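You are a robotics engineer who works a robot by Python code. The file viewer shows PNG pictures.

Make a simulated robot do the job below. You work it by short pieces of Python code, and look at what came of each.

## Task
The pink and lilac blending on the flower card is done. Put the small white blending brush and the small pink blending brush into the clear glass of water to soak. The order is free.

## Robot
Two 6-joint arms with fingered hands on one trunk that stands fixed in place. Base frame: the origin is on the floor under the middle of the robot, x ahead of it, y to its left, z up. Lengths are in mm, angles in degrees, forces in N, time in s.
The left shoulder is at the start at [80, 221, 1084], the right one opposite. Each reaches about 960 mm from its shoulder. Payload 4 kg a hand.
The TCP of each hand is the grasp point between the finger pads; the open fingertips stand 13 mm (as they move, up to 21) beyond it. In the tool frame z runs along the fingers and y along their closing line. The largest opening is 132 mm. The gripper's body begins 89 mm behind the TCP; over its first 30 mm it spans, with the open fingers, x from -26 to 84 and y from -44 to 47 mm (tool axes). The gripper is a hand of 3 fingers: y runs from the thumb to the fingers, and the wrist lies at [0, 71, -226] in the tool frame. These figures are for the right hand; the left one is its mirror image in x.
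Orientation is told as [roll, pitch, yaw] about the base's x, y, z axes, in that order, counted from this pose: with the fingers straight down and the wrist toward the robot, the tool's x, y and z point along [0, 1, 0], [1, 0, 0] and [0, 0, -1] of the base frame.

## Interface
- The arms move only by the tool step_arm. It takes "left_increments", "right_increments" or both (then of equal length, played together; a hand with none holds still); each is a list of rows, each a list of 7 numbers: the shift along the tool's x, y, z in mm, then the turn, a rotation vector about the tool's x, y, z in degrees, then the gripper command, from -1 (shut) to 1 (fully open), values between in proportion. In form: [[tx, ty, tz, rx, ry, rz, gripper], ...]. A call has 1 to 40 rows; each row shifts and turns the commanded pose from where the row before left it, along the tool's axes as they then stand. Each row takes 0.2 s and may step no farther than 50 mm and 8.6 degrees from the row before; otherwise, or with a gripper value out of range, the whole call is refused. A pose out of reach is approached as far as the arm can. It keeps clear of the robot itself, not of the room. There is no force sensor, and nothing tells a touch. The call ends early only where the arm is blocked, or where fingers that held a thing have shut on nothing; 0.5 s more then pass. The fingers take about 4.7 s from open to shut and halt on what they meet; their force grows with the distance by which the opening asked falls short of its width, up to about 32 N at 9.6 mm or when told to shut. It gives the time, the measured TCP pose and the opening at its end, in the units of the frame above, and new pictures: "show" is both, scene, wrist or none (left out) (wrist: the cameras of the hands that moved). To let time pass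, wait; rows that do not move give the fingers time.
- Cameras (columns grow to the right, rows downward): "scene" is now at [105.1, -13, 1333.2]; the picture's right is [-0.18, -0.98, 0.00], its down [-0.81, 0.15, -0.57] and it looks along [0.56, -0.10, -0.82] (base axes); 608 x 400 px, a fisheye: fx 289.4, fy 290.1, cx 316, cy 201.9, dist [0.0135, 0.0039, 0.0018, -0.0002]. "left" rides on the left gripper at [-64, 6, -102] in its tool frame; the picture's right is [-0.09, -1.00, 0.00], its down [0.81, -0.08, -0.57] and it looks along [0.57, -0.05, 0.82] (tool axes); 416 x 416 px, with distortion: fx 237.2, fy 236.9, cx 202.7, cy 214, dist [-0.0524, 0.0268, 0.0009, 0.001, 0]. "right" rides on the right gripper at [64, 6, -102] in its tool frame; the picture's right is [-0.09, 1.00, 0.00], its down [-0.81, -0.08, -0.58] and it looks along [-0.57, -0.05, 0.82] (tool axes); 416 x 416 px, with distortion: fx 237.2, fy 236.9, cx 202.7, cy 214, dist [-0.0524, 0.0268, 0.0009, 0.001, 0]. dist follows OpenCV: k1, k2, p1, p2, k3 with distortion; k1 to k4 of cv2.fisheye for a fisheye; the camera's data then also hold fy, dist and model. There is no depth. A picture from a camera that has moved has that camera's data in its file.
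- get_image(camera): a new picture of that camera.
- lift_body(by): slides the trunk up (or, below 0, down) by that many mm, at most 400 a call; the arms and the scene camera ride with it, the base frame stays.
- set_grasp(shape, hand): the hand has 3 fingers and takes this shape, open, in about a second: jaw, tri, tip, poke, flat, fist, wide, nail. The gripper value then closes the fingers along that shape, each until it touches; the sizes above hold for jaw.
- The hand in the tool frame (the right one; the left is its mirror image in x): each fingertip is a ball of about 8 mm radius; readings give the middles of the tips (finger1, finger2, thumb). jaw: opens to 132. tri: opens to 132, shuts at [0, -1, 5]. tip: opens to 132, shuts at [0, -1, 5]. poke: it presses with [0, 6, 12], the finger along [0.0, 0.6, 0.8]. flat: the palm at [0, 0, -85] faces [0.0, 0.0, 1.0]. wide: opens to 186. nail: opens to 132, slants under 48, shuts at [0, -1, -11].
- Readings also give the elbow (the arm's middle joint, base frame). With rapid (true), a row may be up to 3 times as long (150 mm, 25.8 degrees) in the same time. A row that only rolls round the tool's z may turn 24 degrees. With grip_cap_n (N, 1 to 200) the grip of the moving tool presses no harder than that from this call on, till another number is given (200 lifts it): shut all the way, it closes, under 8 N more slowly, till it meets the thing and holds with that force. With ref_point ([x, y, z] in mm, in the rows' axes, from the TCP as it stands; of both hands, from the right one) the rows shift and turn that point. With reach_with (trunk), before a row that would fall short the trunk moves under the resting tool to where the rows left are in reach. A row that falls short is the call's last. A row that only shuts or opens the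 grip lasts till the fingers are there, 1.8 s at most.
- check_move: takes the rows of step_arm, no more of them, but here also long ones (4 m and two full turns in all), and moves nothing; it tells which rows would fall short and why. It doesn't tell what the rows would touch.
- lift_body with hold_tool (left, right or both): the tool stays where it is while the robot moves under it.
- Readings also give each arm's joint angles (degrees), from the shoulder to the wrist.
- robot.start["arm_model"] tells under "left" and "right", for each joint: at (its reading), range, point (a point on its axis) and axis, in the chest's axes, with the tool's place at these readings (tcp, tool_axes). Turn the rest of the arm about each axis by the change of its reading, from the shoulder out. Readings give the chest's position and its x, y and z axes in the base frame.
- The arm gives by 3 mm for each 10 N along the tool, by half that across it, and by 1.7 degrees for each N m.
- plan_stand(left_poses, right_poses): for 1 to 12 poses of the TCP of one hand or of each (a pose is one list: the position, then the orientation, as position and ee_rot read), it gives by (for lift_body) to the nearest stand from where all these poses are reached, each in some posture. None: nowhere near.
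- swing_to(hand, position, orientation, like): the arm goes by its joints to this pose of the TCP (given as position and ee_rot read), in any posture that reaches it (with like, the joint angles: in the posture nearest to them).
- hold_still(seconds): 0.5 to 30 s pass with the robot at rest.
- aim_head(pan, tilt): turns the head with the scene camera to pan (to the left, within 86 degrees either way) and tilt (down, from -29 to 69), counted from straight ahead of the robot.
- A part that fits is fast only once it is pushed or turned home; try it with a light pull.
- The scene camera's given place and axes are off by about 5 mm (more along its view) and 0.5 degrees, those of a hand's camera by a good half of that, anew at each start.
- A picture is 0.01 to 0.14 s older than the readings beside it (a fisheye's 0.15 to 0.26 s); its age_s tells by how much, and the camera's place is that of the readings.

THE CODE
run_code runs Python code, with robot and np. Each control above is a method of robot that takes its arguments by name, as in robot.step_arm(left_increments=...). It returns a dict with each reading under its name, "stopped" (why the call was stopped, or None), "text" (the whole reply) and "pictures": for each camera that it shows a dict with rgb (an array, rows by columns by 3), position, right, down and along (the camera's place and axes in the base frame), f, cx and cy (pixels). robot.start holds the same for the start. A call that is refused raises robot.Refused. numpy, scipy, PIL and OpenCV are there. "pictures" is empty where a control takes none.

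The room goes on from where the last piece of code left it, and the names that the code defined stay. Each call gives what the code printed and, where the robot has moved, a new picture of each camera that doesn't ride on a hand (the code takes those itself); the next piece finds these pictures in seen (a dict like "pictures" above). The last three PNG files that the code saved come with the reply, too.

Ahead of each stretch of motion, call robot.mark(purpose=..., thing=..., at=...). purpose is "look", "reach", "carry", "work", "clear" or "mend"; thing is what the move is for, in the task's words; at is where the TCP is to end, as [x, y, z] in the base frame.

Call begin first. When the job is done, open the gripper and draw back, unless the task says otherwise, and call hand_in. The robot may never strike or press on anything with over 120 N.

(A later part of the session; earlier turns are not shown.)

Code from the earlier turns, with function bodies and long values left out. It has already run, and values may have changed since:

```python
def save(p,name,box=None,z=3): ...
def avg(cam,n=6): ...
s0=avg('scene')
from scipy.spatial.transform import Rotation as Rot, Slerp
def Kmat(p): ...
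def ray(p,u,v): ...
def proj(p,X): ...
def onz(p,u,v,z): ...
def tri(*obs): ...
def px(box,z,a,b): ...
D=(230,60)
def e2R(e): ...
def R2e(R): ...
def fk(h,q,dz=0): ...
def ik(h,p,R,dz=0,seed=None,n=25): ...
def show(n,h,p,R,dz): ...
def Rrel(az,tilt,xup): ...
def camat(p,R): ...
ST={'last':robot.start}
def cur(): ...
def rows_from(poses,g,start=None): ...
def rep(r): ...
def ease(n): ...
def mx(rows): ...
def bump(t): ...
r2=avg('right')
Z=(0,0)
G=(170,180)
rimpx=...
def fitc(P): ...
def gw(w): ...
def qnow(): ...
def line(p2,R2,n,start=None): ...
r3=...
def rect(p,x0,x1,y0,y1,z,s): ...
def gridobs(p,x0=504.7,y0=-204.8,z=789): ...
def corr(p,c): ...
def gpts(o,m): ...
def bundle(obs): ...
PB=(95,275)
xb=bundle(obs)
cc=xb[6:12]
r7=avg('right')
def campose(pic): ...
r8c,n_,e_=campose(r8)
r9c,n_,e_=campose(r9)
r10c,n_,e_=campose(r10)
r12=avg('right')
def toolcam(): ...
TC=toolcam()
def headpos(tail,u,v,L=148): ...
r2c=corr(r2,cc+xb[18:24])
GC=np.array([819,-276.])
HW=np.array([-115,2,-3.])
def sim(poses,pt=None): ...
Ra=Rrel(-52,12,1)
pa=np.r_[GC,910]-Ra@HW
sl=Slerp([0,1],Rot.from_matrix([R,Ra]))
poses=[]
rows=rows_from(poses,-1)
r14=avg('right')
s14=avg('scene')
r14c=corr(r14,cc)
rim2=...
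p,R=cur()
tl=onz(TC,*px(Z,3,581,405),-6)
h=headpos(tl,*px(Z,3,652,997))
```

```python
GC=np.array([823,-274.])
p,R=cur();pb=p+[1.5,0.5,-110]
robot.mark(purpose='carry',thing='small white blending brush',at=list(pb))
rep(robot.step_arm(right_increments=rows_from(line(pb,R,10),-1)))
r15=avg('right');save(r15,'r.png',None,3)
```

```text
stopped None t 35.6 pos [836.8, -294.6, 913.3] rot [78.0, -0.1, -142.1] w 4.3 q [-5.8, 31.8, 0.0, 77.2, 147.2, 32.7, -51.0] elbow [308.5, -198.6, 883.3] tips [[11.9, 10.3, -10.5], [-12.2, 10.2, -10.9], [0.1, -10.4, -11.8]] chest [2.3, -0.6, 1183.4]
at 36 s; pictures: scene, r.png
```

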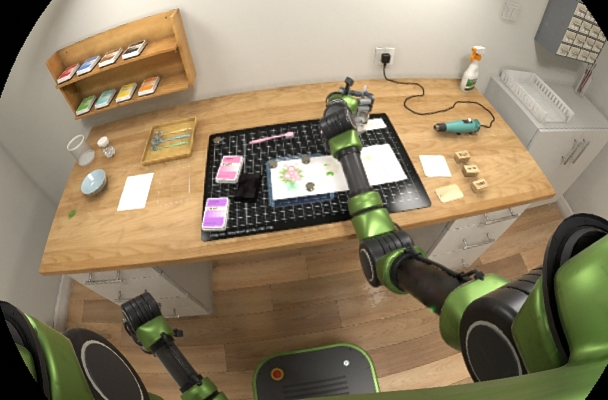

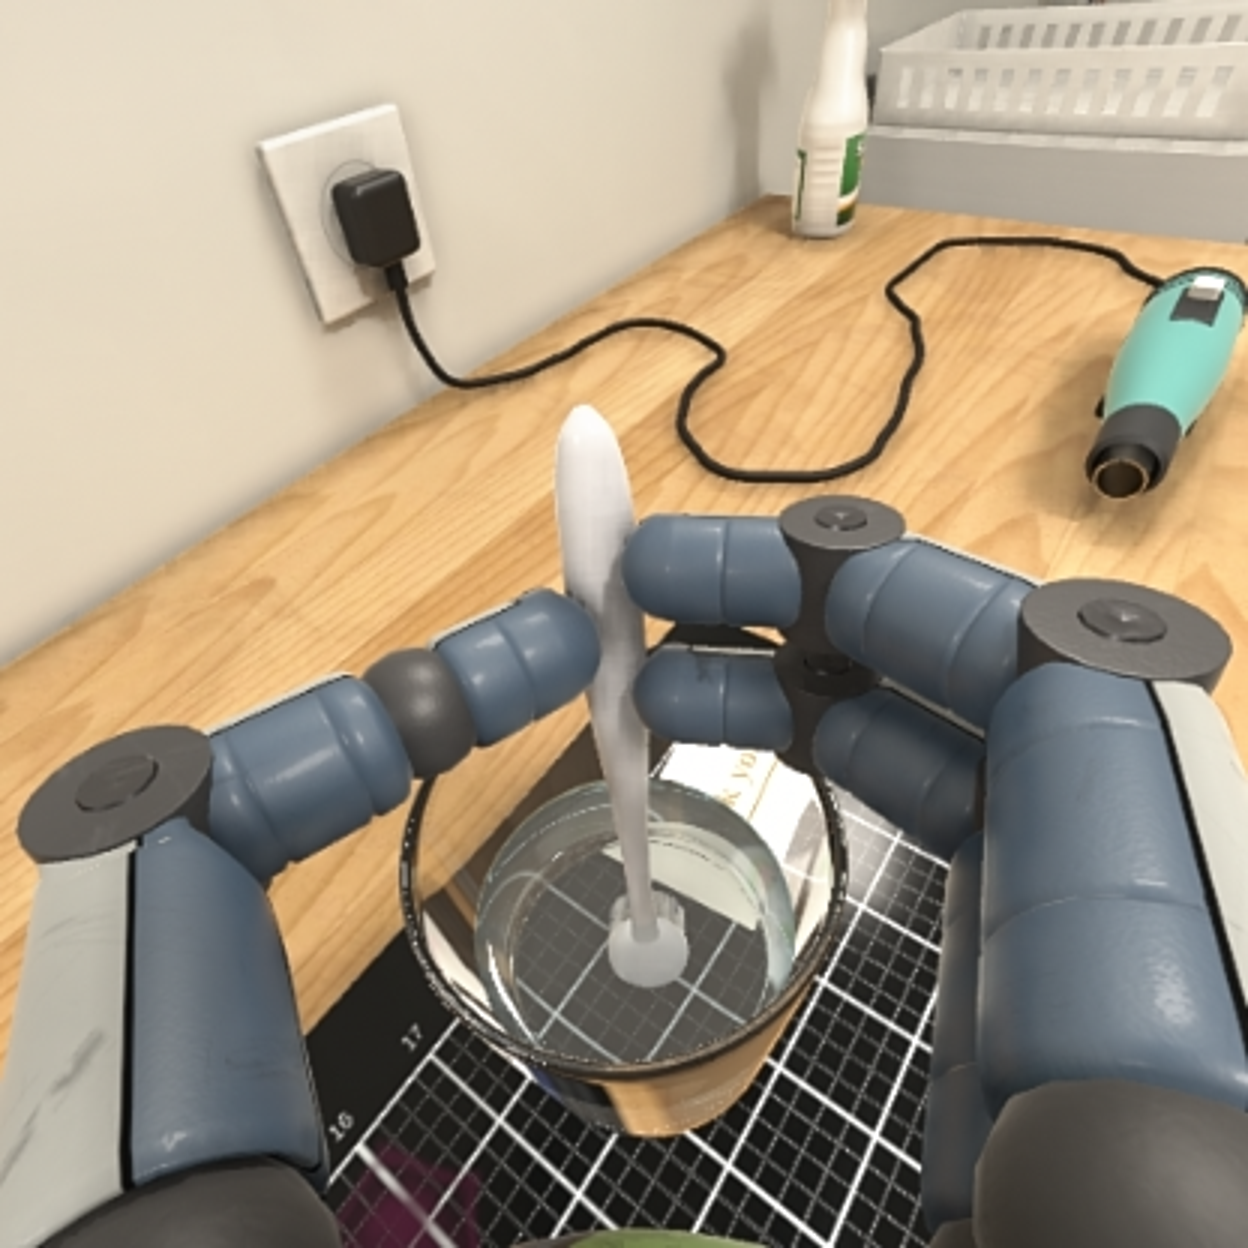

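```python
p,R=cur();pb=p+[0,0,-4]
robot.mark(purpose='clear',thing='small white blending brush',at=list(pb))
rows=rows_from(line(pb,R,2),-1)+[[0,0,0,0,0,0,gw(28)]]
rep(robot.step_arm(right_increments=rows))
r16=avg('right');save(r16,'r.png',None,3)
```

```text
stopped None t 36.8 pos [836.0, -294.1, 907.5] rot [77.9, 0.0, -142.1] w 28.0 q [-5.8, 31.7, 0.0, 76.5, 146.6, 32.1, -50.2] elbow [310.4, -197.4, 884.6] tips [[12.2, 22.4, -11.2], [-12.3, 22.1, -11.1], [0.5, -22.7, -12.1]] chest [2.3, -0.6, 1183.4]
at 37 s; pictures: scene, r.png
```

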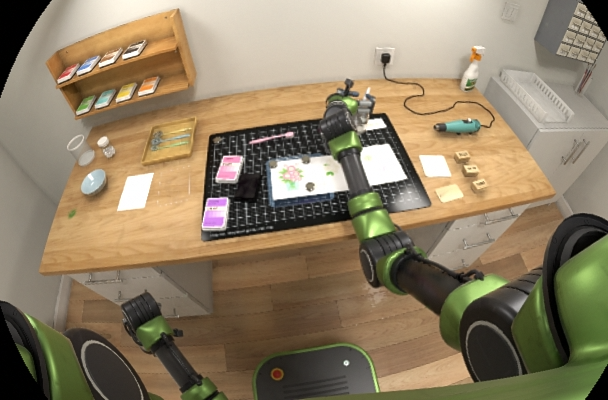

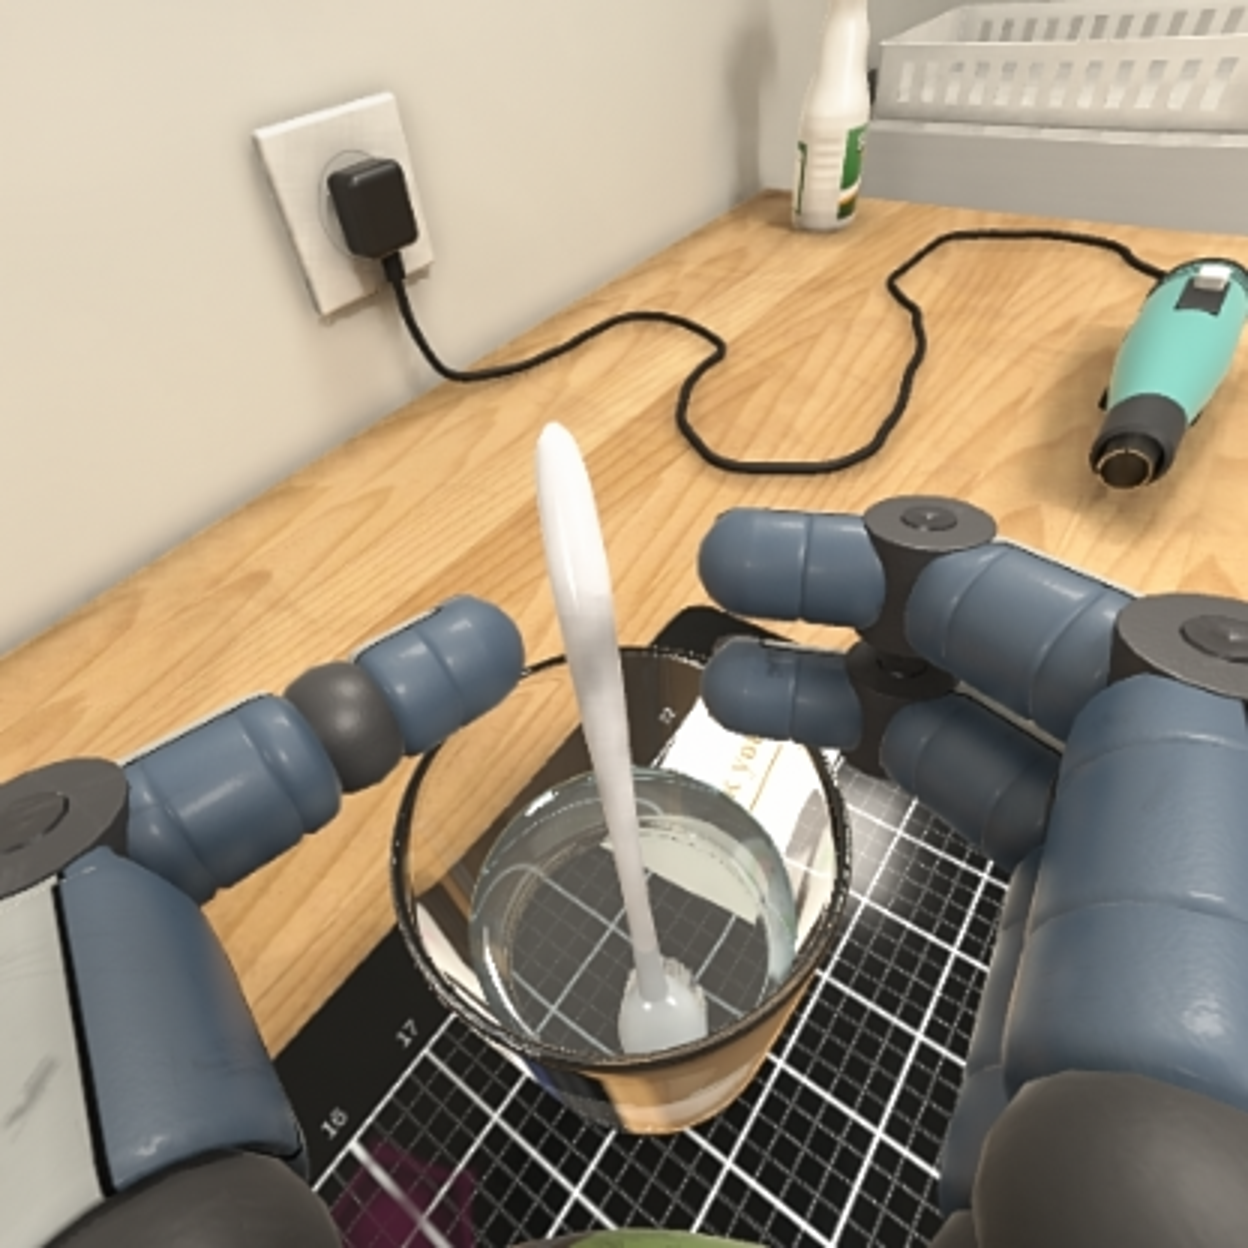

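```python
r16c=corr(r16,cc)
rim3=[(397,870),(405,800),(425,760),(545,665),(640,650),(700,657),(825,770),(845,860),(828,940),(770,1010),(700,1050),(620,1064),(530,1046),(450,992),(410,930)]
for z in (876,880,884): print(z,fitc([onz(r16c,*px(Z,3,*q),z) for q in rim3]))
r7c,_,_=campose(r7);r3c=corr(r3,cc+xb[24:30]);r12c,_,_=campose(r12)
print('tail',tri((r3c,*px(Z,3,555,1008)),(r7c,*px(Z,3,596,1111)),(r8c,*px(Z,3,636,1137)),(r12c,*px(Z,3,640,1122))))
print('head',tri((r3c,*px(Z,3,320,884)),(r7c,*px(Z,3,313,1012)),(r8c,*px(Z,3,342,1044)),(r12c,*px(Z,3,355,1030))))
print('mid',tri((r3c,*px(PB,12,860,615)),(s0,*px(D,9,222,510))))
for lean in (3,4,5,6,7):
    Rp=Rot.from_euler('y',-lean,degrees=True).as_matrix()@e2R([0,0,180.5])
    for dz in (100,60):
        print(lean,dz,Rp[:,2],*ik('right',np.array([810,52,785.]),Rp,dz,seed=[-22,64,0,25,160,48,29]))
    print(robot.check_move(right_increments=rows_from([(np.array([810,52,785.]),Rp)],gw(24)))['text'])
for az in (-10,0,10): show(f'down{az}','right',[850,-258,912],Rrel(az,10,-1),100)
```

```text
876 (array([ 825.2 , -274.54]), np.float64(40.0), np.float64(0.41))
880 (array([ 823.59, -272.93]), np.float64(38.6), np.float64(0.39))
884 (array([ 821.99, -271.31]), np.float64(37.2), np.float64(0.38))
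tail (array([809.4,  85.9, 792. ]), [0.1, 0.3, 0.4, 0.2])
head (array([818.7, -62.2, 801. ]), [0.2, 0.2, 0.2, 0.2])
mid (array([814.4,  46.8, 793. ]), [0.6, 0.6])
3 100 [ 0.05  0.   -1.  ] [-22.76  69.78   0.    12.12 157.8   42.9   33.27] 2.5123905967956537
3 60 [ 0.05  0.   -1.  ] [-22.77  66.36   0.    25.98 161.17  53.19  28.23] 6.4669793947957666e-12
every row is in reach
right fingertips at the last pose, as now bent (base frame): [[788.0, 40.0, 795.0], [788.0, 64.0, 795.0], [833.0, 52.0, 799.0]]
4 100 [ 0.07  0.   -1.  ] [-22.89  69.67   0.    12.12 156.92  42.45  33.95] 0.3258277436696414
4 60 [ 0.07  0.   -1.  ] [-22.89  64.41   0.    29.71 160.91  54.03  28.  ] 1.285429277116755e-12
every row is in reach
right fingertips at the last pose, as now bent (base frame): [[788.0, 40.0, 795.0], [787.0, 64.0, 795.0], [832.0, 52.0, 799.0]]
5 100 [ 0.09  0.   -1.  ] [-23.02  64.87   0.    21.81 157.96  46.25  31.97] 9.17684974385513e-13
5 60 [ 0.09  0.   -1.  ] [-23.02  62.79   0.    32.73 160.56  54.52  27.91] 2.9443329545445637e-12
every row is in reach
right fingertips at the last pose, as now bent (base frame): [[787.0, 40.0, 794.0], [787.0, 64.0, 794.0], [832.0, 52.0, 799.0]]
6 100 [ 0.1   0.   -0.99] [-23.14  62.51   0.    26.36 157.9   47.47  31.5 ] 1.158354618323684e-12
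6 60 [ 0.1   0.   -0.99] [-23.14  61.37   0.    35.33 160.17  54.79  27.9 ] 6.45820995250378e-12
every row is in reach
right fingertips at the last pose, as now bent (base frame): [[787.0, 40.0, 794.0], [787.0, 64.0, 794.0], [832.0, 52.0, 800.0]]
7 100 [ 0.12  0.   -0.99] [-23.27  60.71   0.    29.71 157.62  48.1   31.33] 9.904534851332396e-13
7 60 [ 0.12  0.   -0.99] [-23.26  60.08   0.    37.64 159.74  54.91  27.94] 4.567338197815472e-13
every row is in reach
right fingertips at the last pose, as now bent (base frame): [[787.0, 40.0, 793.0], [787.0, 64.0, 793.0], [832.0, 52.0, 800.0]]
down-10 right 100 
     [ -7.  32.   0.  75. -71. -62. -31.] elbow [ 308. -192.  886.]
     [ -7.  32.   0.  75. 109.  62. 149.] elbow [ 308. -192.  886.]
down0 right 100 
     [ -3.  29.   0.  81. -62. -51. -39.] elbow [ 293. -207.  874.]
     [ -3.  29.   0.  81. 118.  51. 141.] elbow [ 293. -207.  874.]
down10 right 100 
     [  1.  27.   0.  83. -49. -40. -51.] elbow [ 285. -223.  869.]
     [  1.  27.   0.  83. 131.  40. 129.] elbow [ 285. -223.  869.]
at 37 s; pictures: scene
```

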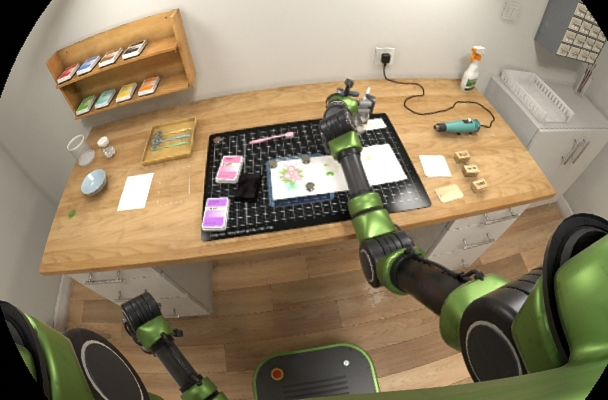

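```python
Rp=Rot.from_euler('y',-4.5,degrees=True).as_matrix()@e2R([0,0,182]);pp=np.array([811.5,51,818.])
p,R=cur();sl=Slerp([0,1],Rot.from_matrix([R,Rp]))
def bez(P,t):
    P=np.array(P,float)
    while len(P)>1: P=P[:-1]*(1-t)+P[1:]*t
    return P[0]
ctrl=[p,p+[-45,60,95],pp+[-10,-30,110],pp]
poses=[(bez(ctrl,t),sl(min(1,3*t*t-2*t**3)*.5+.5*min(t,1)).as_matrix()) for t in ease(20)]
sim(poses)
rows=rows_from(poses,np.r_[[gw(28)]*8,np.linspace(gw(28),gw(22),3),[gw(22)]*9]);c=robot.check_move(right_increments=rows)['text'];print(mx(rows),c)
if c.startswith('every') and mx(rows)[1]<50 and mx(rows)[2]<8.6:
    robot.mark(purpose='reach',thing='small pink blending brush',at=list(pp))
    rep(robot.step_arm(right_increments=rows))
    r17=avg('right');s17=avg('scene');save(r17,'r.png',None,3);save(s17,'s.png',(325,75,400,145),14)
```

```text
[ 832. -288.  915.] [ -6.  32.   0.  78. 147.  34. -50.] 0.0 
[ 828. -280.  924.] [ -7.  32.   0.  79. 148.  38. -49.] 0.0 
[ 824. -269.  932.] [ -8.  33.   0.  81. 148.  41. -48.] 0.0 
[ 819. -255.  940.] [-10.  34.   0.  82. 148.  45. -45.] 0.0 
[ 815. -237.  946.] [-12.  36.   0.  83. 148.  50. -42.] 0.0 
[ 811. -216.  949.] [-13.  38.   0.  82. 148.  54. -38.] 0.0 
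[ 808. -192.  951.] [-15.  40.   0.  81. 147.  58. -33.] 0.0 
[ 806. -166.  950.] [-17.  43.   0.  79. 148.  62. -28.] 0.0 
[ 804. -138.  946.] [-19.  45.   0.  76. 148.  65. -22.] 0.0 
[ 803. -110.  940.] [-20.  48.   0.  72. 149.  67. -15.] 0.0 
[803. -82. 931.] [-21.  51.   0.  68. 150.  68.  -9.] 0.0 
[803. -56. 920.] [-22.  53.   0.  63. 152.  69.  -3.] 0.0 
[804. -32. 907.] [-22.  55.   0.  59. 154.  68.   3.] 0.0 
[805. -10. 894.] [-23.  57.   0.  54. 156.  67.   9.] 0.0 
[806.   8. 880.] [-23.  58.   0.  50. 157.  65.  13.] 0.0 
[807.  23. 865.] [-23.  60.   0.  45. 159.  62.  17.] 0.0 
[808.  35. 851.] [-23.  61.   0.  41. 160.  60.  20.] 0.0 
[810.  43. 839.] [-23.  62.   0.  37. 161.  57.  23.] 0.0 
[811.  48. 827.] [-23.  63.   0.  33. 161.  55.  25.] 0.0 
[812.  51. 818.] [-23.  64.   0.  30. 162.  52.  26.] 0.0 
(20, np.float64(29.2), np.float64(6.5)) every row is in reach
right fingertips at the last pose, as now bent (base frame): [[789.0, 38.0, 828.0], [788.0, 62.0, 827.0], [833.0, 52.0, 832.0]]
stopped None t 41.4 pos [812.3, 50.5, 818.0] rot [0.4, 4.9, -178.0] w 22.2 q [-22.8, 62.6, 0.0, 32.9, 161.6, 53.9, 25.9] elbow [403.2, -84.8, 1043.9] tips [[11.6, 19.5, -10.5], [-11.3, 18.8, -10.8], [-0.2, -19.2, -11.4]] chest [3.0, 1.9, 1183.0]
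at 41 s; pictures: scene, r.png, s.png
```

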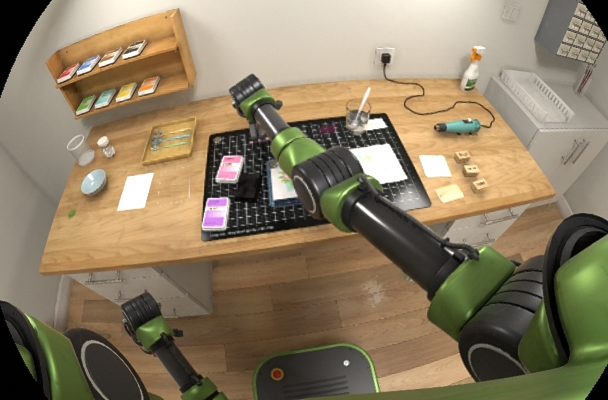

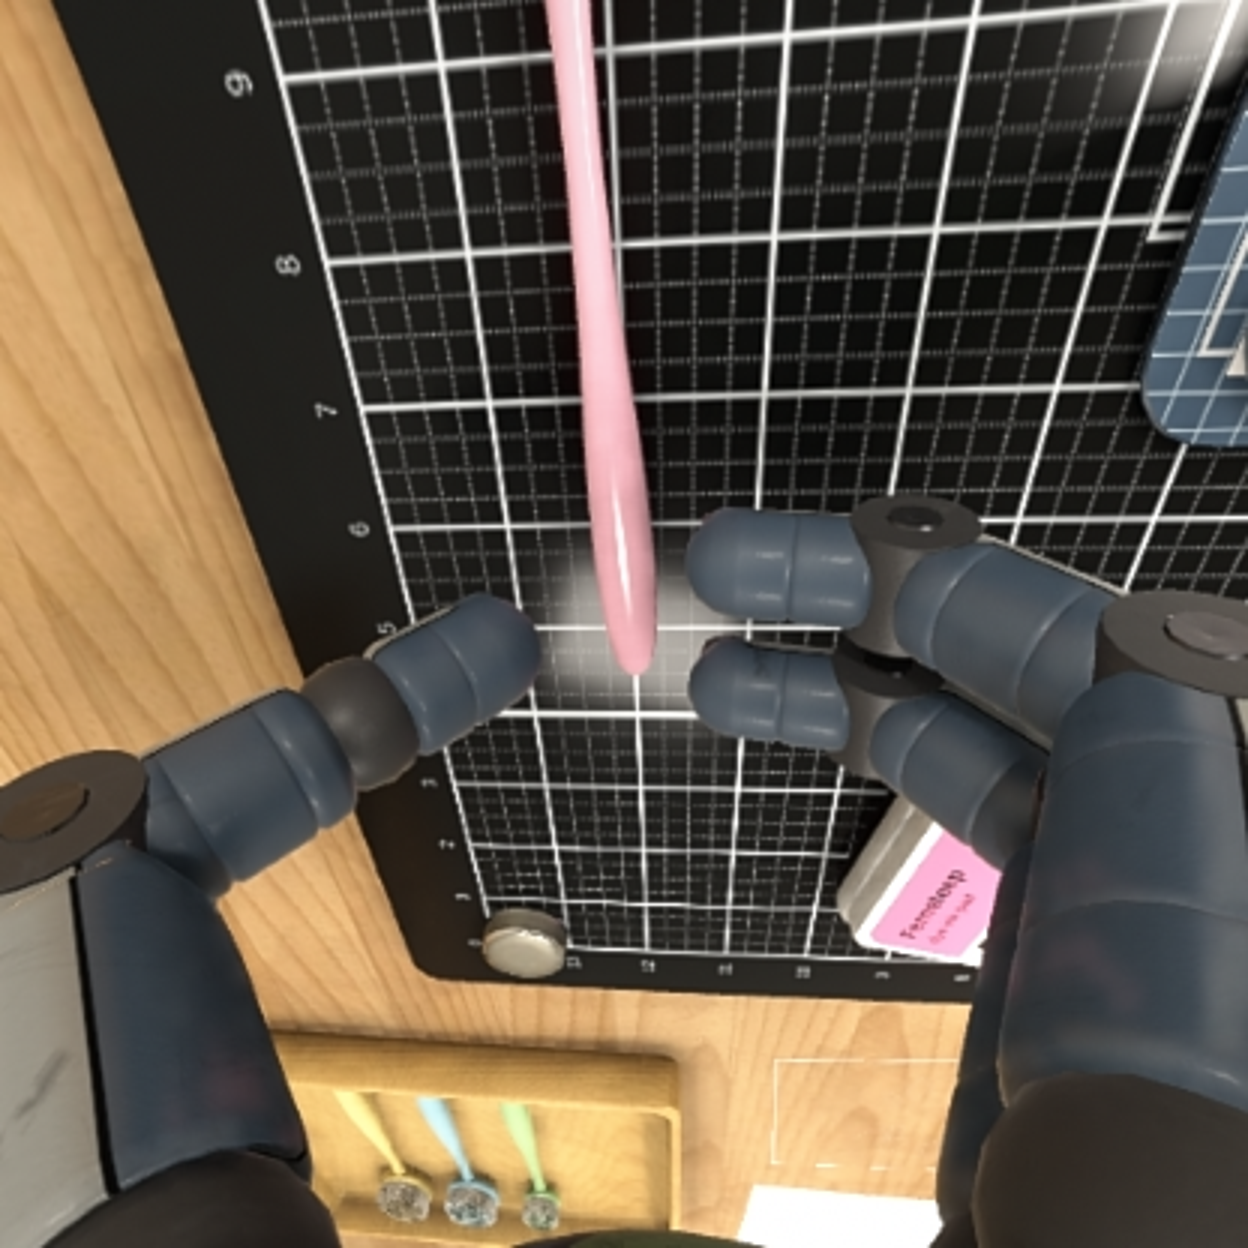

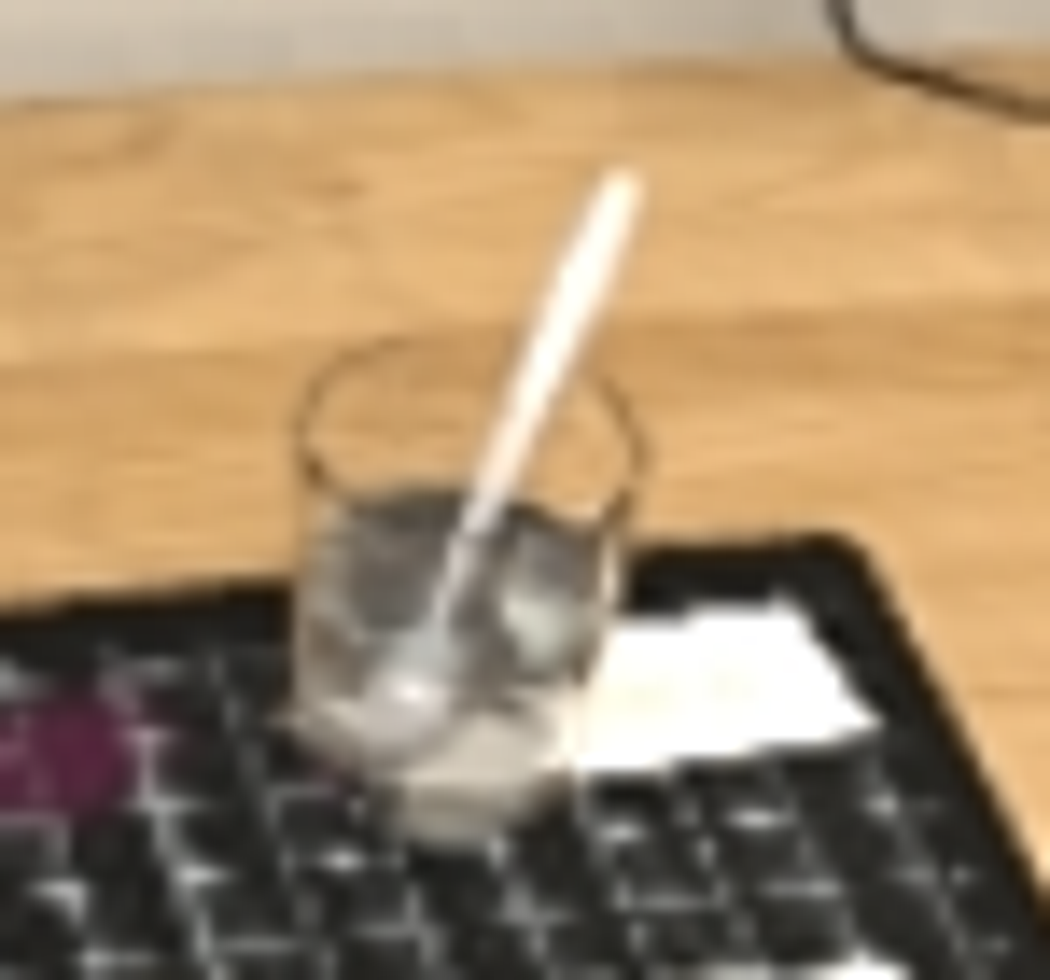

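```python
r17g,n_,e_=campose(r17);print(n_,e_)
r17c=corr(r17,cc);print('grid cam - read cam',r17g['position']-r17c['position'])
def pinkline(pic,vs):
    im=pic['rgb'].astype(int);m=(im[...,0]-im[...,1]>18)&(im[...,2]>im[...,1]-3)&(im[...,0]>110);out=[]
    for v in vs:
        u=np.where(m[v,165:235])[0]+165
        if len(u): out.append((v,u.min()-.5,u.max()+.5))
    return out
p,R=cur();off=r17c['position']-r17g['position']
pt=onz(r17g,*px(Z,3,636,674),791.5)+off;print('tail',pt,R.T@(pt-p));cs=[]
for v,a,b in pinkline(r17,range(5,220,20)):
    z=793
    for _ in range(3):
        P,Q=onz(r17g,a,v,z)+off,onz(r17g,b,v,z)+off;s=np.linalg.norm((P+Q)/2-pt);z=790.5+.1*s
    cs.append((P+Q)/2);print((P+Q)/2,R.T@((P+Q)/2-p),round(s),np.linalg.norm(P-Q).round(1))
cs=np.array(cs);k=np.polyfit(cs[:,1],cs[:,0],1);print(np.degrees(-k[0]),np.polyval(k,51))
print('white tail',tri((r16c,*px(Z,3,553,424)),(s17,*px((325,75),14,626,168))))
```

```text
28 [ 0.51 -1.72 -1.2   0.13 -0.01  0.02]
grid cam - read cam [-0.62 -2.06 -0.06]
tail [810.7   87.36 791.56] [-37.07   2.57  26.06]
[814.61 -26.86 802.03] [77.28  1.75 16.42] 115 5.8
[814.22 -20.75 801.42] [71.15  1.98 16.97] 109 5.7
[814.23 -14.07 800.75] [64.48  1.8  17.61] 102 5.5
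[814.02  -6.76 800.01] [57.15  1.82 18.3 ] 95 5.7
[813.56   1.27 799.2 ] [49.11  2.06 19.04] 86 6.5
[813.3   10.08 798.31] [40.3   2.09 19.86] 78 7.7
[813.27  19.76 797.34] [30.61  1.87 20.79] 68 8.6
[812.96  30.51 796.26] [19.85  1.89 21.8 ] 57 10.2
[812.34  42.51 795.05] [ 7.83  2.2  22.9 ] 45 11.3
[811.94  55.98 793.7 ] [-5.66  2.24 24.16] 31 12.1
[811.48  71.27 792.17] [-20.96   2.3   25.58] 16 11.6
1.780551809650927 812.1420792263482
white tail (array([ 882.3, -332.2,  911.1]), [2.4, 2.4])
at 41 s; pictures: none, as the robot has not moved
```

```python
p,R=cur();gp=np.array([812.3,53.5,784.7])
poses=[(p+(gp-p)*t,R) for t in (.2,.47,.72,.88,.96,1)]
rows=rows_from(poses,gw(22));print(robot.check_move(right_increments=rows)['text'])
robot.mark(purpose='reach',thing='small pink blending brush',at=list(gp))
rep(robot.step_arm(right_increments=rows))
r18=avg('right');save(r18,'r.png',None,3)
r18g,n_,e_=campose(r18);print(n_,e_,r18g['position']-r17g['position'],gp-p)
def toolpose(c):
    M=np.stack([c['right'],c['down'],c['along']],1);T=np.stack([TC['right'],TC['down'],TC['along']],1);R=M@np.linalg.inv(T);return c['position']-R@TC['position'],R2e(R)
for c in (r8c,r9c,r10c,r17g,r18g): print(toolpose(c))
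```

```text
every row is in reach
right fingertips at the last pose, as now bent (base frame): [[792.0, 41.0, 795.0], [791.0, 65.0, 794.0], [830.0, 55.0, 799.0]]
stopped None t 42.9 pos [812.1, 54.6, 785.3] rot [0.3, 5.0, -178.0] w 22.2 q [-23.1, 65.4, 0.0, 21.3, 159.0, 45.7, 30.1] elbow [408.2, -82.6, 1062.9] tips [[11.6, 19.5, -10.5], [-11.3, 18.8, -10.8], [-0.2, -19.2, -11.4]] chest [2.6, 1.1, 1184.4]
24 [ 0.57 -1.26 -1.04 -0.02  0.04 -0.05] [  0.05   4.37 -34.17] [  0.    3.  -33.3]
(array([ 616.73, -143.39,  819.77]), array([  0.19,   0.04, 143.1 ]))
(array([ 614.91, -146.58,  788.22]), array([  0.17,   0.07, 143.13]))
(array([ 614.83, -146.46,  786.72]), array([  0.23,   0.04, 143.12]))
(array([811.7 ,  48.4 , 817.58]), array([   0.55,    4.93, -177.94]))
(array([811.5 ,  53.27, 783.68]), array([   0.28,    4.84, -177.9 ]))
at 43 s; pictures: scene, r.png
```

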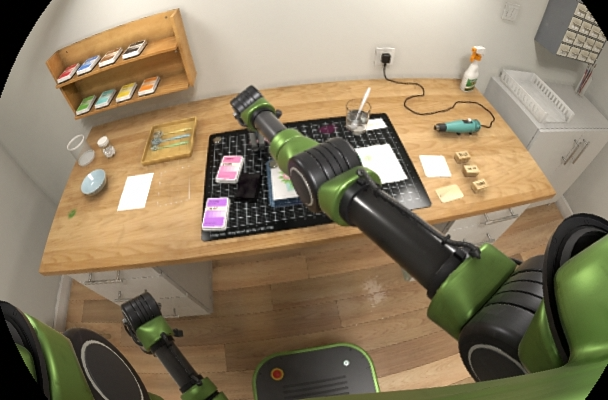

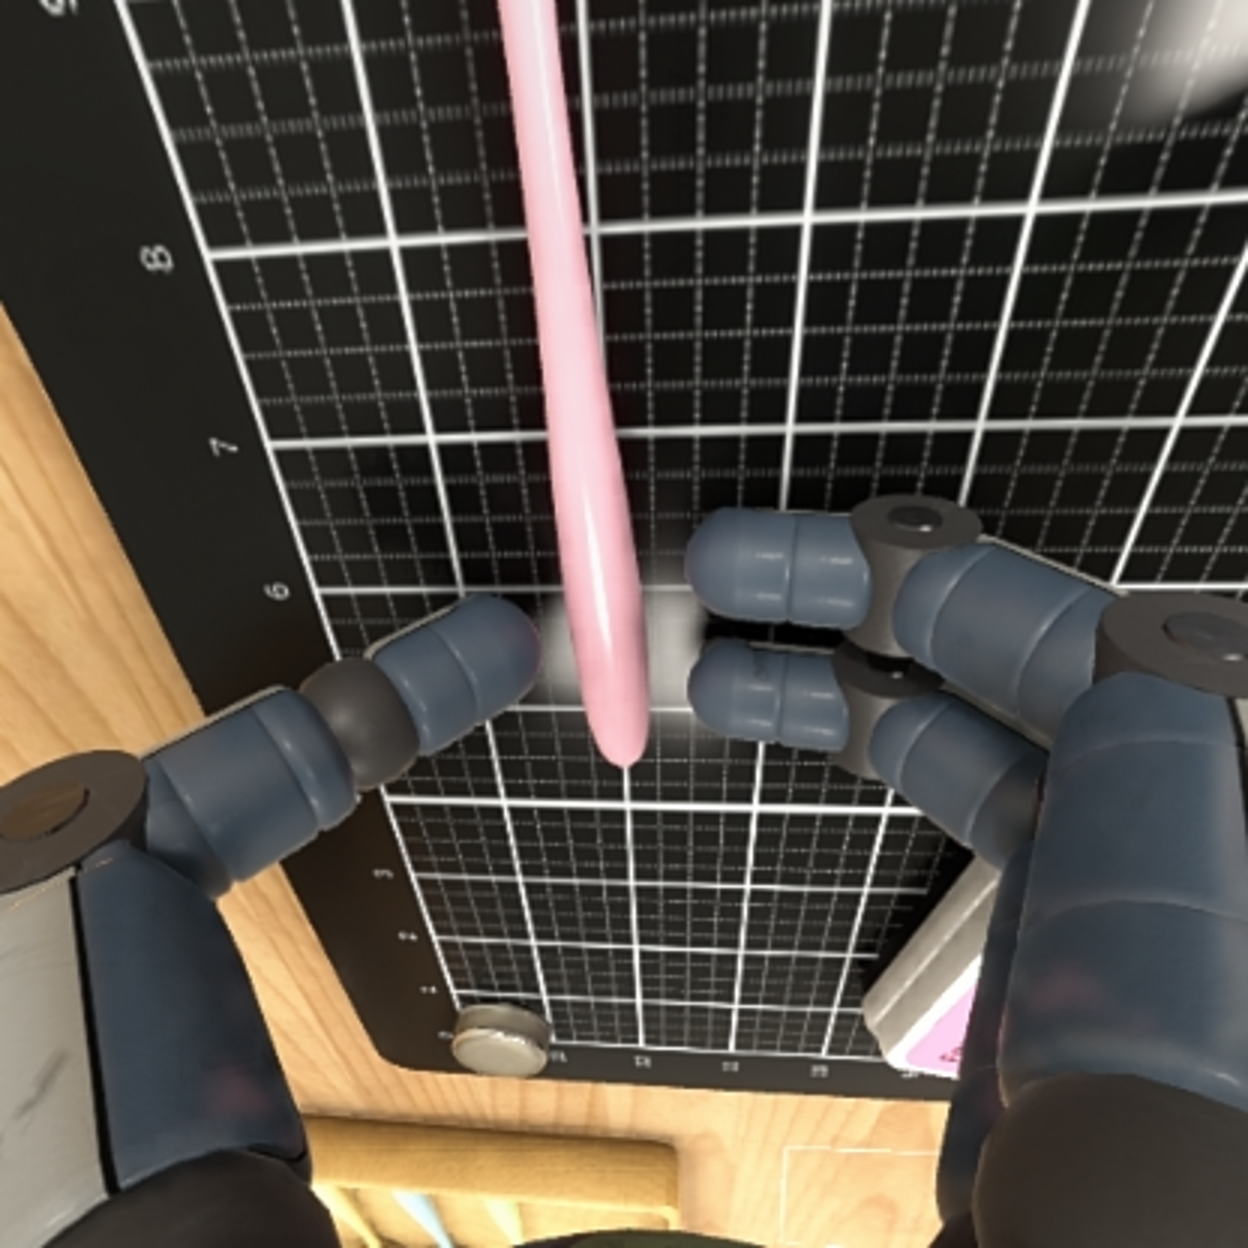

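```python
rep(robot.step_arm(right_increments=[[0,0,.8,0,0,0,-1],[0,0,0,0,0,0,-1]],grip_cap_n=5))
r19=avg('right');save(r19,'a.png',None,3)
if ST['last']['right_grip_width']>3:
    p,R=cur();robot.mark(purpose='carry',thing='small pink blending brush',at=list(p+[0,0,40]))
    rep(robot.step_arm(right_increments=rows_from([(p+[0,0,8*i],R) for i in range(1,6)],-1)))
    r20=avg('right');s20=avg('scene');save(r20,'r.png',None,3)
```

```text
stopped None t 44.2 pos [811.9, 54.4, 784.2] rot [0.3, 5.0, -178.0] w 8.2 q [-23.1, 66.0, 0.0, 19.9, 158.7, 45.0, 30.5] elbow [407.4, -82.2, 1066.1] tips [[11.7, 11.8, -10.9], [-11.5, 11.6, -11.1], [0.1, -12.4, -12.2]] chest [2.9, 1.1, 1184.3]
stopped None t 45.7 pos [813.3, 55.3, 824.1] rot [0.3, 5.0, -178.0] w 6.9 q [-23.1, 63.3, 0.0, 32.4, 161.5, 54.1, 26.2] elbow [401.8, -80.6, 1051.2] tips [[11.4, 11.1, -12.5], [-12.4, 10.4, -11.1], [-0.3, -11.3, -12.8]] chest [2.5, 0.8, 1184.8]
at 46 s; pictures: scene, a.png, r.png
```

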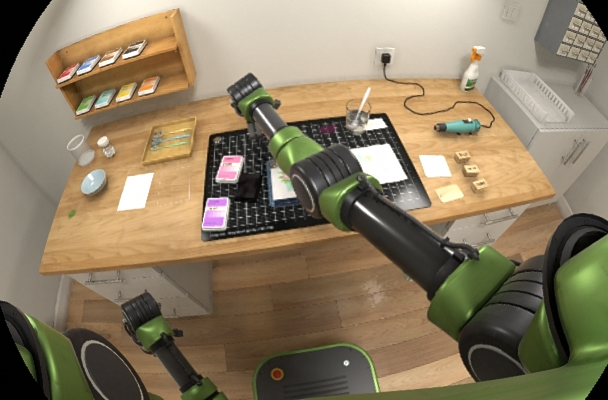

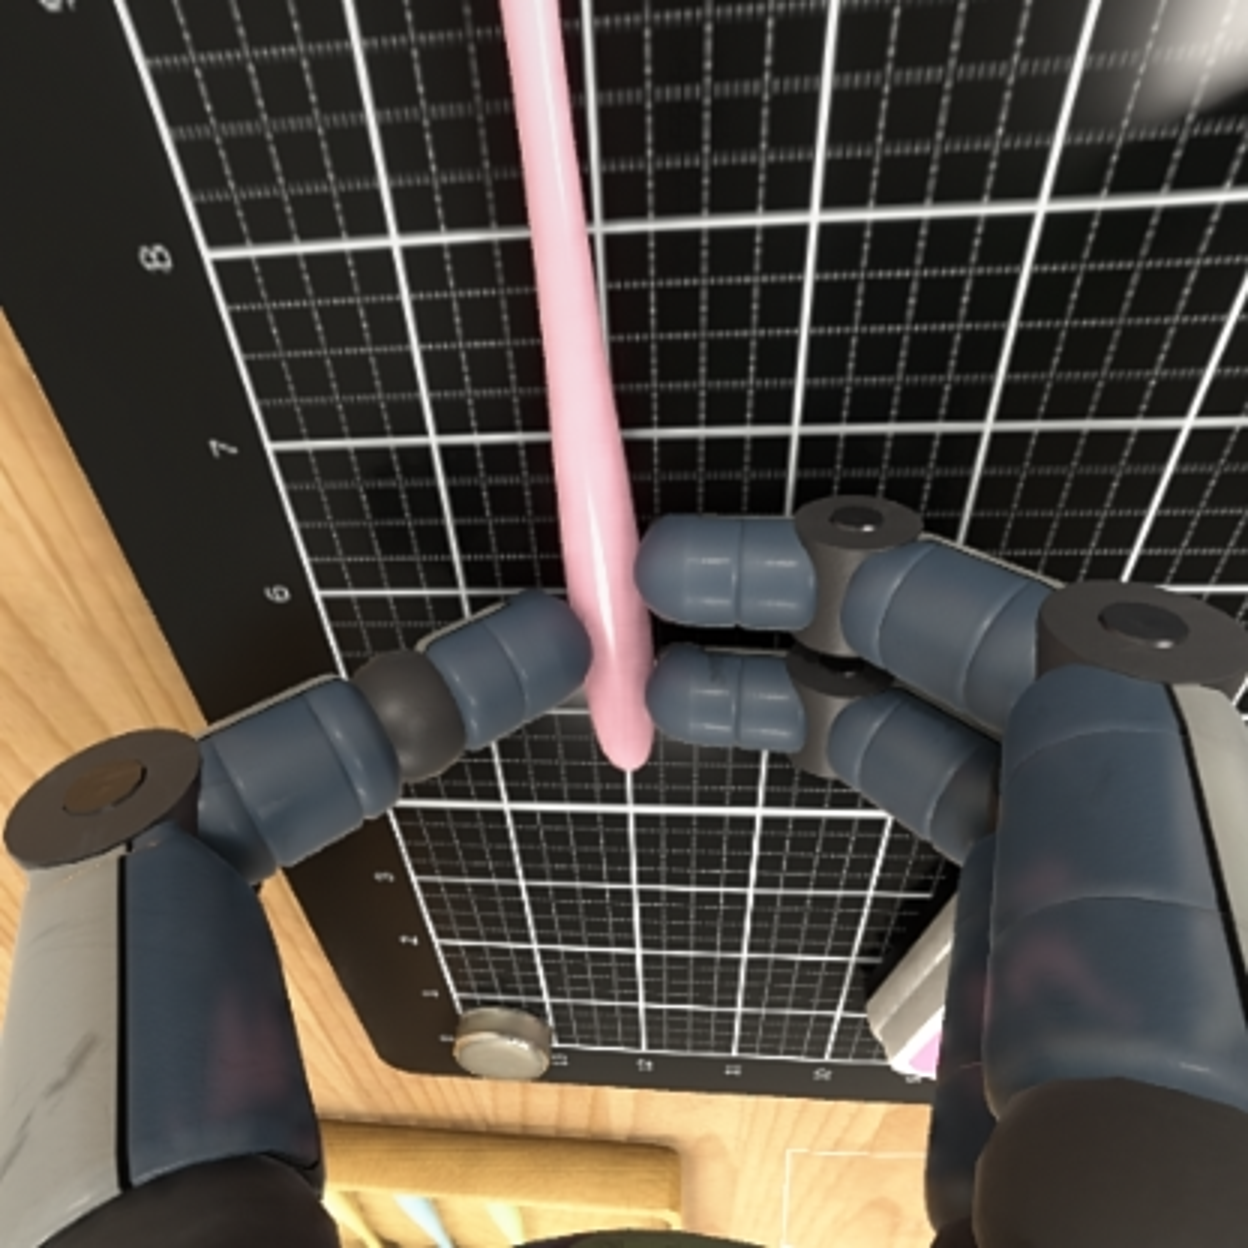

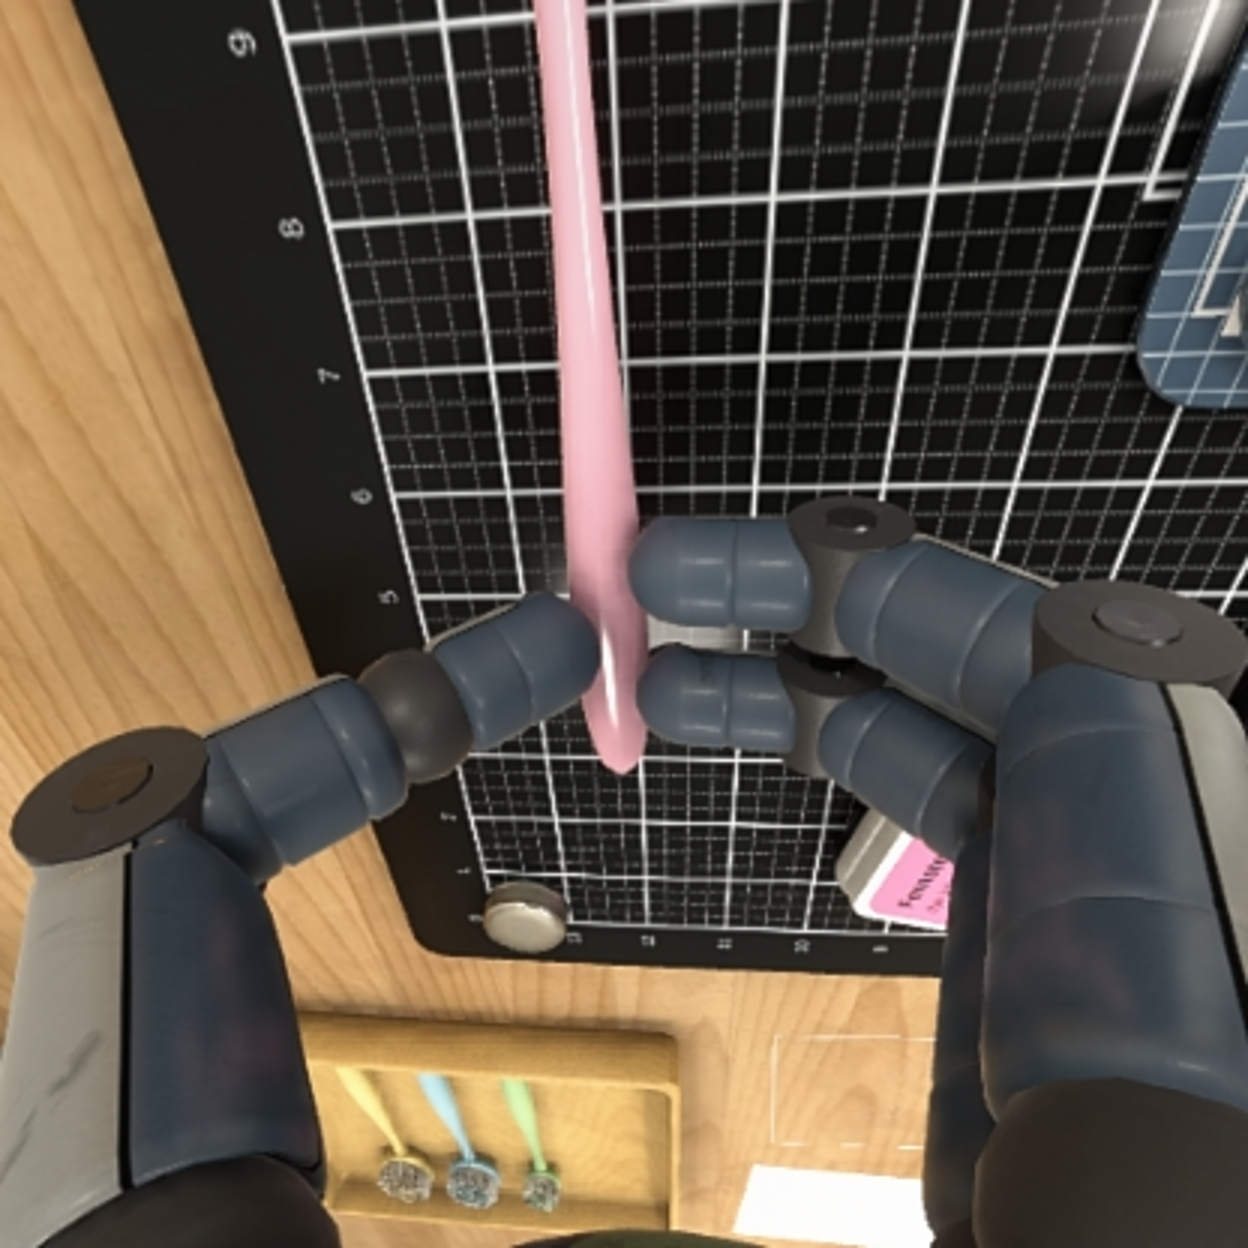

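```python
cs=[]
for v,a,b in pinkline(r20,range(5,175,20)):
    P,Q=onz(TC,a,v,-7.5),onz(TC,b,v,-7.5);cs.append((P+Q)/2);print((P+Q)/2,np.linalg.norm(P-Q).round(1))
cs=np.array(cs);k=np.polyfit(cs[:,0],cs[:,1],1);HP=np.array([118,np.polyval(k,112),-3.]);print(HP)
Rb=Rrel(10,9,-1);pa=np.array([833,-263.5,908])-Rb@HP;print(pa)
p,R=cur();qs,_=ik('right',p,R,100,seed=qnow());qe,e=ik('right',pa,Rb,100,seed=[1,27,0,83,131,40,129]);print(qe,e)
poses=[]
for t in ease(22):
    P=p+(pa-p)*t**1.2;P[2]=p[2]+(pa[2]-p[2])*(1-(1-t)**2.2)
    q=qs+(qe-qs)*t;q[4]-=9*np.sin(np.pi*t**.7)
    poses.append((P,None))
sl=Slerp([0,1],Rot.from_matrix([R,Rb]))
poses=[(P,sl(min(t,1)).as_matrix()) for (P,_),t in zip(poses,ease(22))]
sim(poses+[(pa-[0,0,55],Rb),(pa-[0,0,110],Rb)],HP)
rows=rows_from(poses,-1);print(mx(rows),robot.check_move(right_increments=rows)['text'])
```

```text
[74.2   1.73 -7.5 ] 5.6
[69.29  1.57 -7.5 ] 5.4
[63.95  1.56 -7.5 ] 5.7
[58.18  1.37 -7.5 ] 5.5
[51.95  0.99 -7.5 ] 6.5
[45.16  0.95 -7.5 ] 7.5
[37.79  0.71 -7.5 ] 8.2
[29.74  0.65 -7.5 ] 9.4
[20.92  0.37 -7.5 ] 10.3
[118.     2.71  -3.  ]
[ 854.57 -262.45 1024.08]
[  1.19  33.8    0.    90.99 140.85  50.02 115.61] 5.153509671635263e-13
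[814.  51. 835.] [-23.  61.   0.  37. 162.  55.  27.] 0.0 head [812. -67. 835.] d 208
[815.  45. 848.] [-22.  59.   0.  44. 162.  58.  28.] 0.0 head [808. -73. 843.] d 202
[816.  37. 863.] [-21.  56.   0.  51. 163.  60.  30.] 0.0 head [805. -80. 852.] d 195
[817.  27. 879.] [-20.  54.   0.  57. 163.  61.  32.] 0.0 head [801. -89. 862.] d 186
[819.  15. 895.] [-19.  52.   0.  62. 163.  62.  34.] 0.0 head [798. -99. 871.] d 177
[820.   1. 911.] [-18.  50.   0.  67. 164.  63.  37.] 0.0 head [ 795. -109.  879.] d 167
[822. -13. 927.] [-16.  49.   0.  72. 163.  63.  41.] 0.0 head [ 792. -120.  887.] d 157
[824. -29. 942.] [-15.  47.   0.  76. 163.  63.  44.] 0.0 head [ 790. -132.  894.] d 146
[827. -46. 956.] [-13.  45.   0.  80. 163.  63.  48.] 0.0 head [ 789. -143.  899.] d 135
[829. -64. 969.] [-12.  44.   0.  83. 162.  62.  53.] 0.0 head [ 789. -154.  904.] d 124
[831. -83. 981.] [-10.  42.   0.  86. 161.  61.  58.] 0.0 head [ 789. -166.  908.] d 113
[ 834. -102.  991.] [ -9.  41.   0.  88. 160.  60.  63.] 0.0 head [ 791. -177.  910.] d 103
[ 836. -121.  999.] [ -7.  40.   0.  90. 159.  59.  68.] 0.0 head [ 793. -187.  912.] d 92
[ 839. -140. 1006.] [ -6.  39.   0.  92. 157.  57.  74.] 0.0 head [ 796. -198.  912.] d 81
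[ 841. -159. 1012.] [ -5.  38.   0.  92. 155.  56.  80.] 0.0 head [ 800. -208.  913.] d 70
[ 844. -178. 1016.] [ -3.  37.   0.  93. 153.  55.  86.] 0.0 head [ 805. -218.  912.] d 59
[ 846. -195. 1020.] [ -2.  36.   0.  93. 151.  53.  91.] 0.0 head [ 809. -227.  912.] d 49
[ 848. -212. 1022.] [ -1.  35.   0.  93. 148.  52.  97.] 0.0 head [ 815. -236.  911.] d 39
[ 850. -227. 1023.] [ -1.  35.   0.  93. 146.  51. 103.] 0.0 head [ 820. -244.  910.] d 30
[ 852. -241. 1024.] [  0.  34.   0.  92. 144.  51. 108.] 0.0 head [ 825. -251.  909.] d 23
[ 853. -253. 1024.] [  1.  34.   0.  92. 142.  50. 112.] 0.0 head [ 829. -258.  909.] d 17
[ 855. -262. 1024.] [  1.  34.   0.  91. 141.  50. 116.] 0.0 head [ 833. -264.  908.] d 15
[ 855. -262.  969.] [  1.  30.   0.  87. 136.  44. 122.] 0.0 head [ 833. -264.  853.] d 14
[ 855. -262.  914.] [  1.  28.   0.  82. 130.  39. 131.] 0.0 head [ 833. -264.  798.] d 14
(22, np.float64(22.3), np.float64(6.1)) every row is in reach
right fingertips at the last pose, as now bent (base frame): [[838.0, -255.0, 1014.0], [843.0, -254.0, 1038.0], [843.0, -277.0, 1026.0]]
at 46 s; pictures: scene
```

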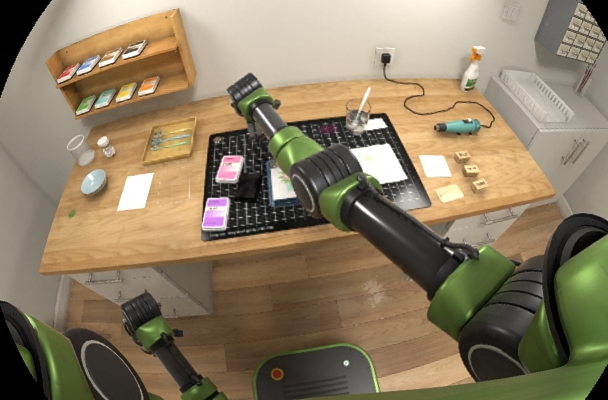

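```python
poses2=[(P,Rot.from_euler('y',-6*np.sin(np.pi*min(t,1)**.7),degrees=True).as_matrix()@R_) for (P,R_),t in zip(poses,ease(22))]
sim(poses2[::3],HP)
rows=rows_from(poses2,-1);c=robot.check_move(right_increments=rows)['text'];print(mx(rows),c)
if c.startswith('every'):
    robot.mark(purpose='carry',thing='small pink blending brush',at=list(pa))
    rep(robot.step_arm(right_increments=rows))
    r21=avg('right');s21=avg('scene');save(r21,'r.png',None,3);save(s21,'s.png',(290,30,420,160),8)
```

```text
[814.  51. 835.] [-23.  60.   0.  40. 161.  55.  27.] 0.0 head [812. -67. 835.] d 208
[817.  27. 879.] [-20.  51.   0.  61. 161.  59.  33.] 0.0 head [803. -89. 861.] d 186
[822. -13. 927.] [-17.  45.   0.  77. 161.  59.  42.] 0.0 head [ 797. -120.  884.] d 156
[829. -64. 969.] [-12.  40.   0.  87. 160.  56.  55.] 0.0 head [ 795. -154.  900.] d 123
[ 836. -121.  999.] [ -7.  37.   0.  92. 157.  53.  70.] 0.0 head [ 800. -187.  908.] d 89
[ 844. -178. 1016.] [ -3.  35.   0.  93. 151.  51.  88.] 0.0 head [ 810. -218.  910.] d 58
[ 850. -227. 1023.] [ -1.  34.   0.  93. 145.  50. 104.] 0.0 head [ 822. -244.  909.] d 30
[ 855. -262. 1024.] [  1.  34.   0.  91. 141.  50. 116.] 0.0 head [ 833. -264.  908.] d 15
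(22, np.float64(22.3), np.float64(6.0)) every row is in reach
right fingertips at the last pose, as now bent (base frame): [[838.0, -255.0, 1014.0], [843.0, -254.0, 1038.0], [843.0, -277.0, 1026.0]]
stopped None t 50.6 pos [855.1, -264.9, 1022.2] rot [-80.5, 0.0, 99.9] w 6.2 q [1.3, 33.7, 0.0, 91.7, 141.3, 50.6, 114.8] elbow [320.7, -227.1, 892.0] tips [[11.4, 11.1, -12.5], [-11.4, 10.1, -11.7], [-0.1, -11.3, -11.7]] chest [2.2, 0.8, 1183.4]
at 51 s; pictures: scene, r.png, s.png
```

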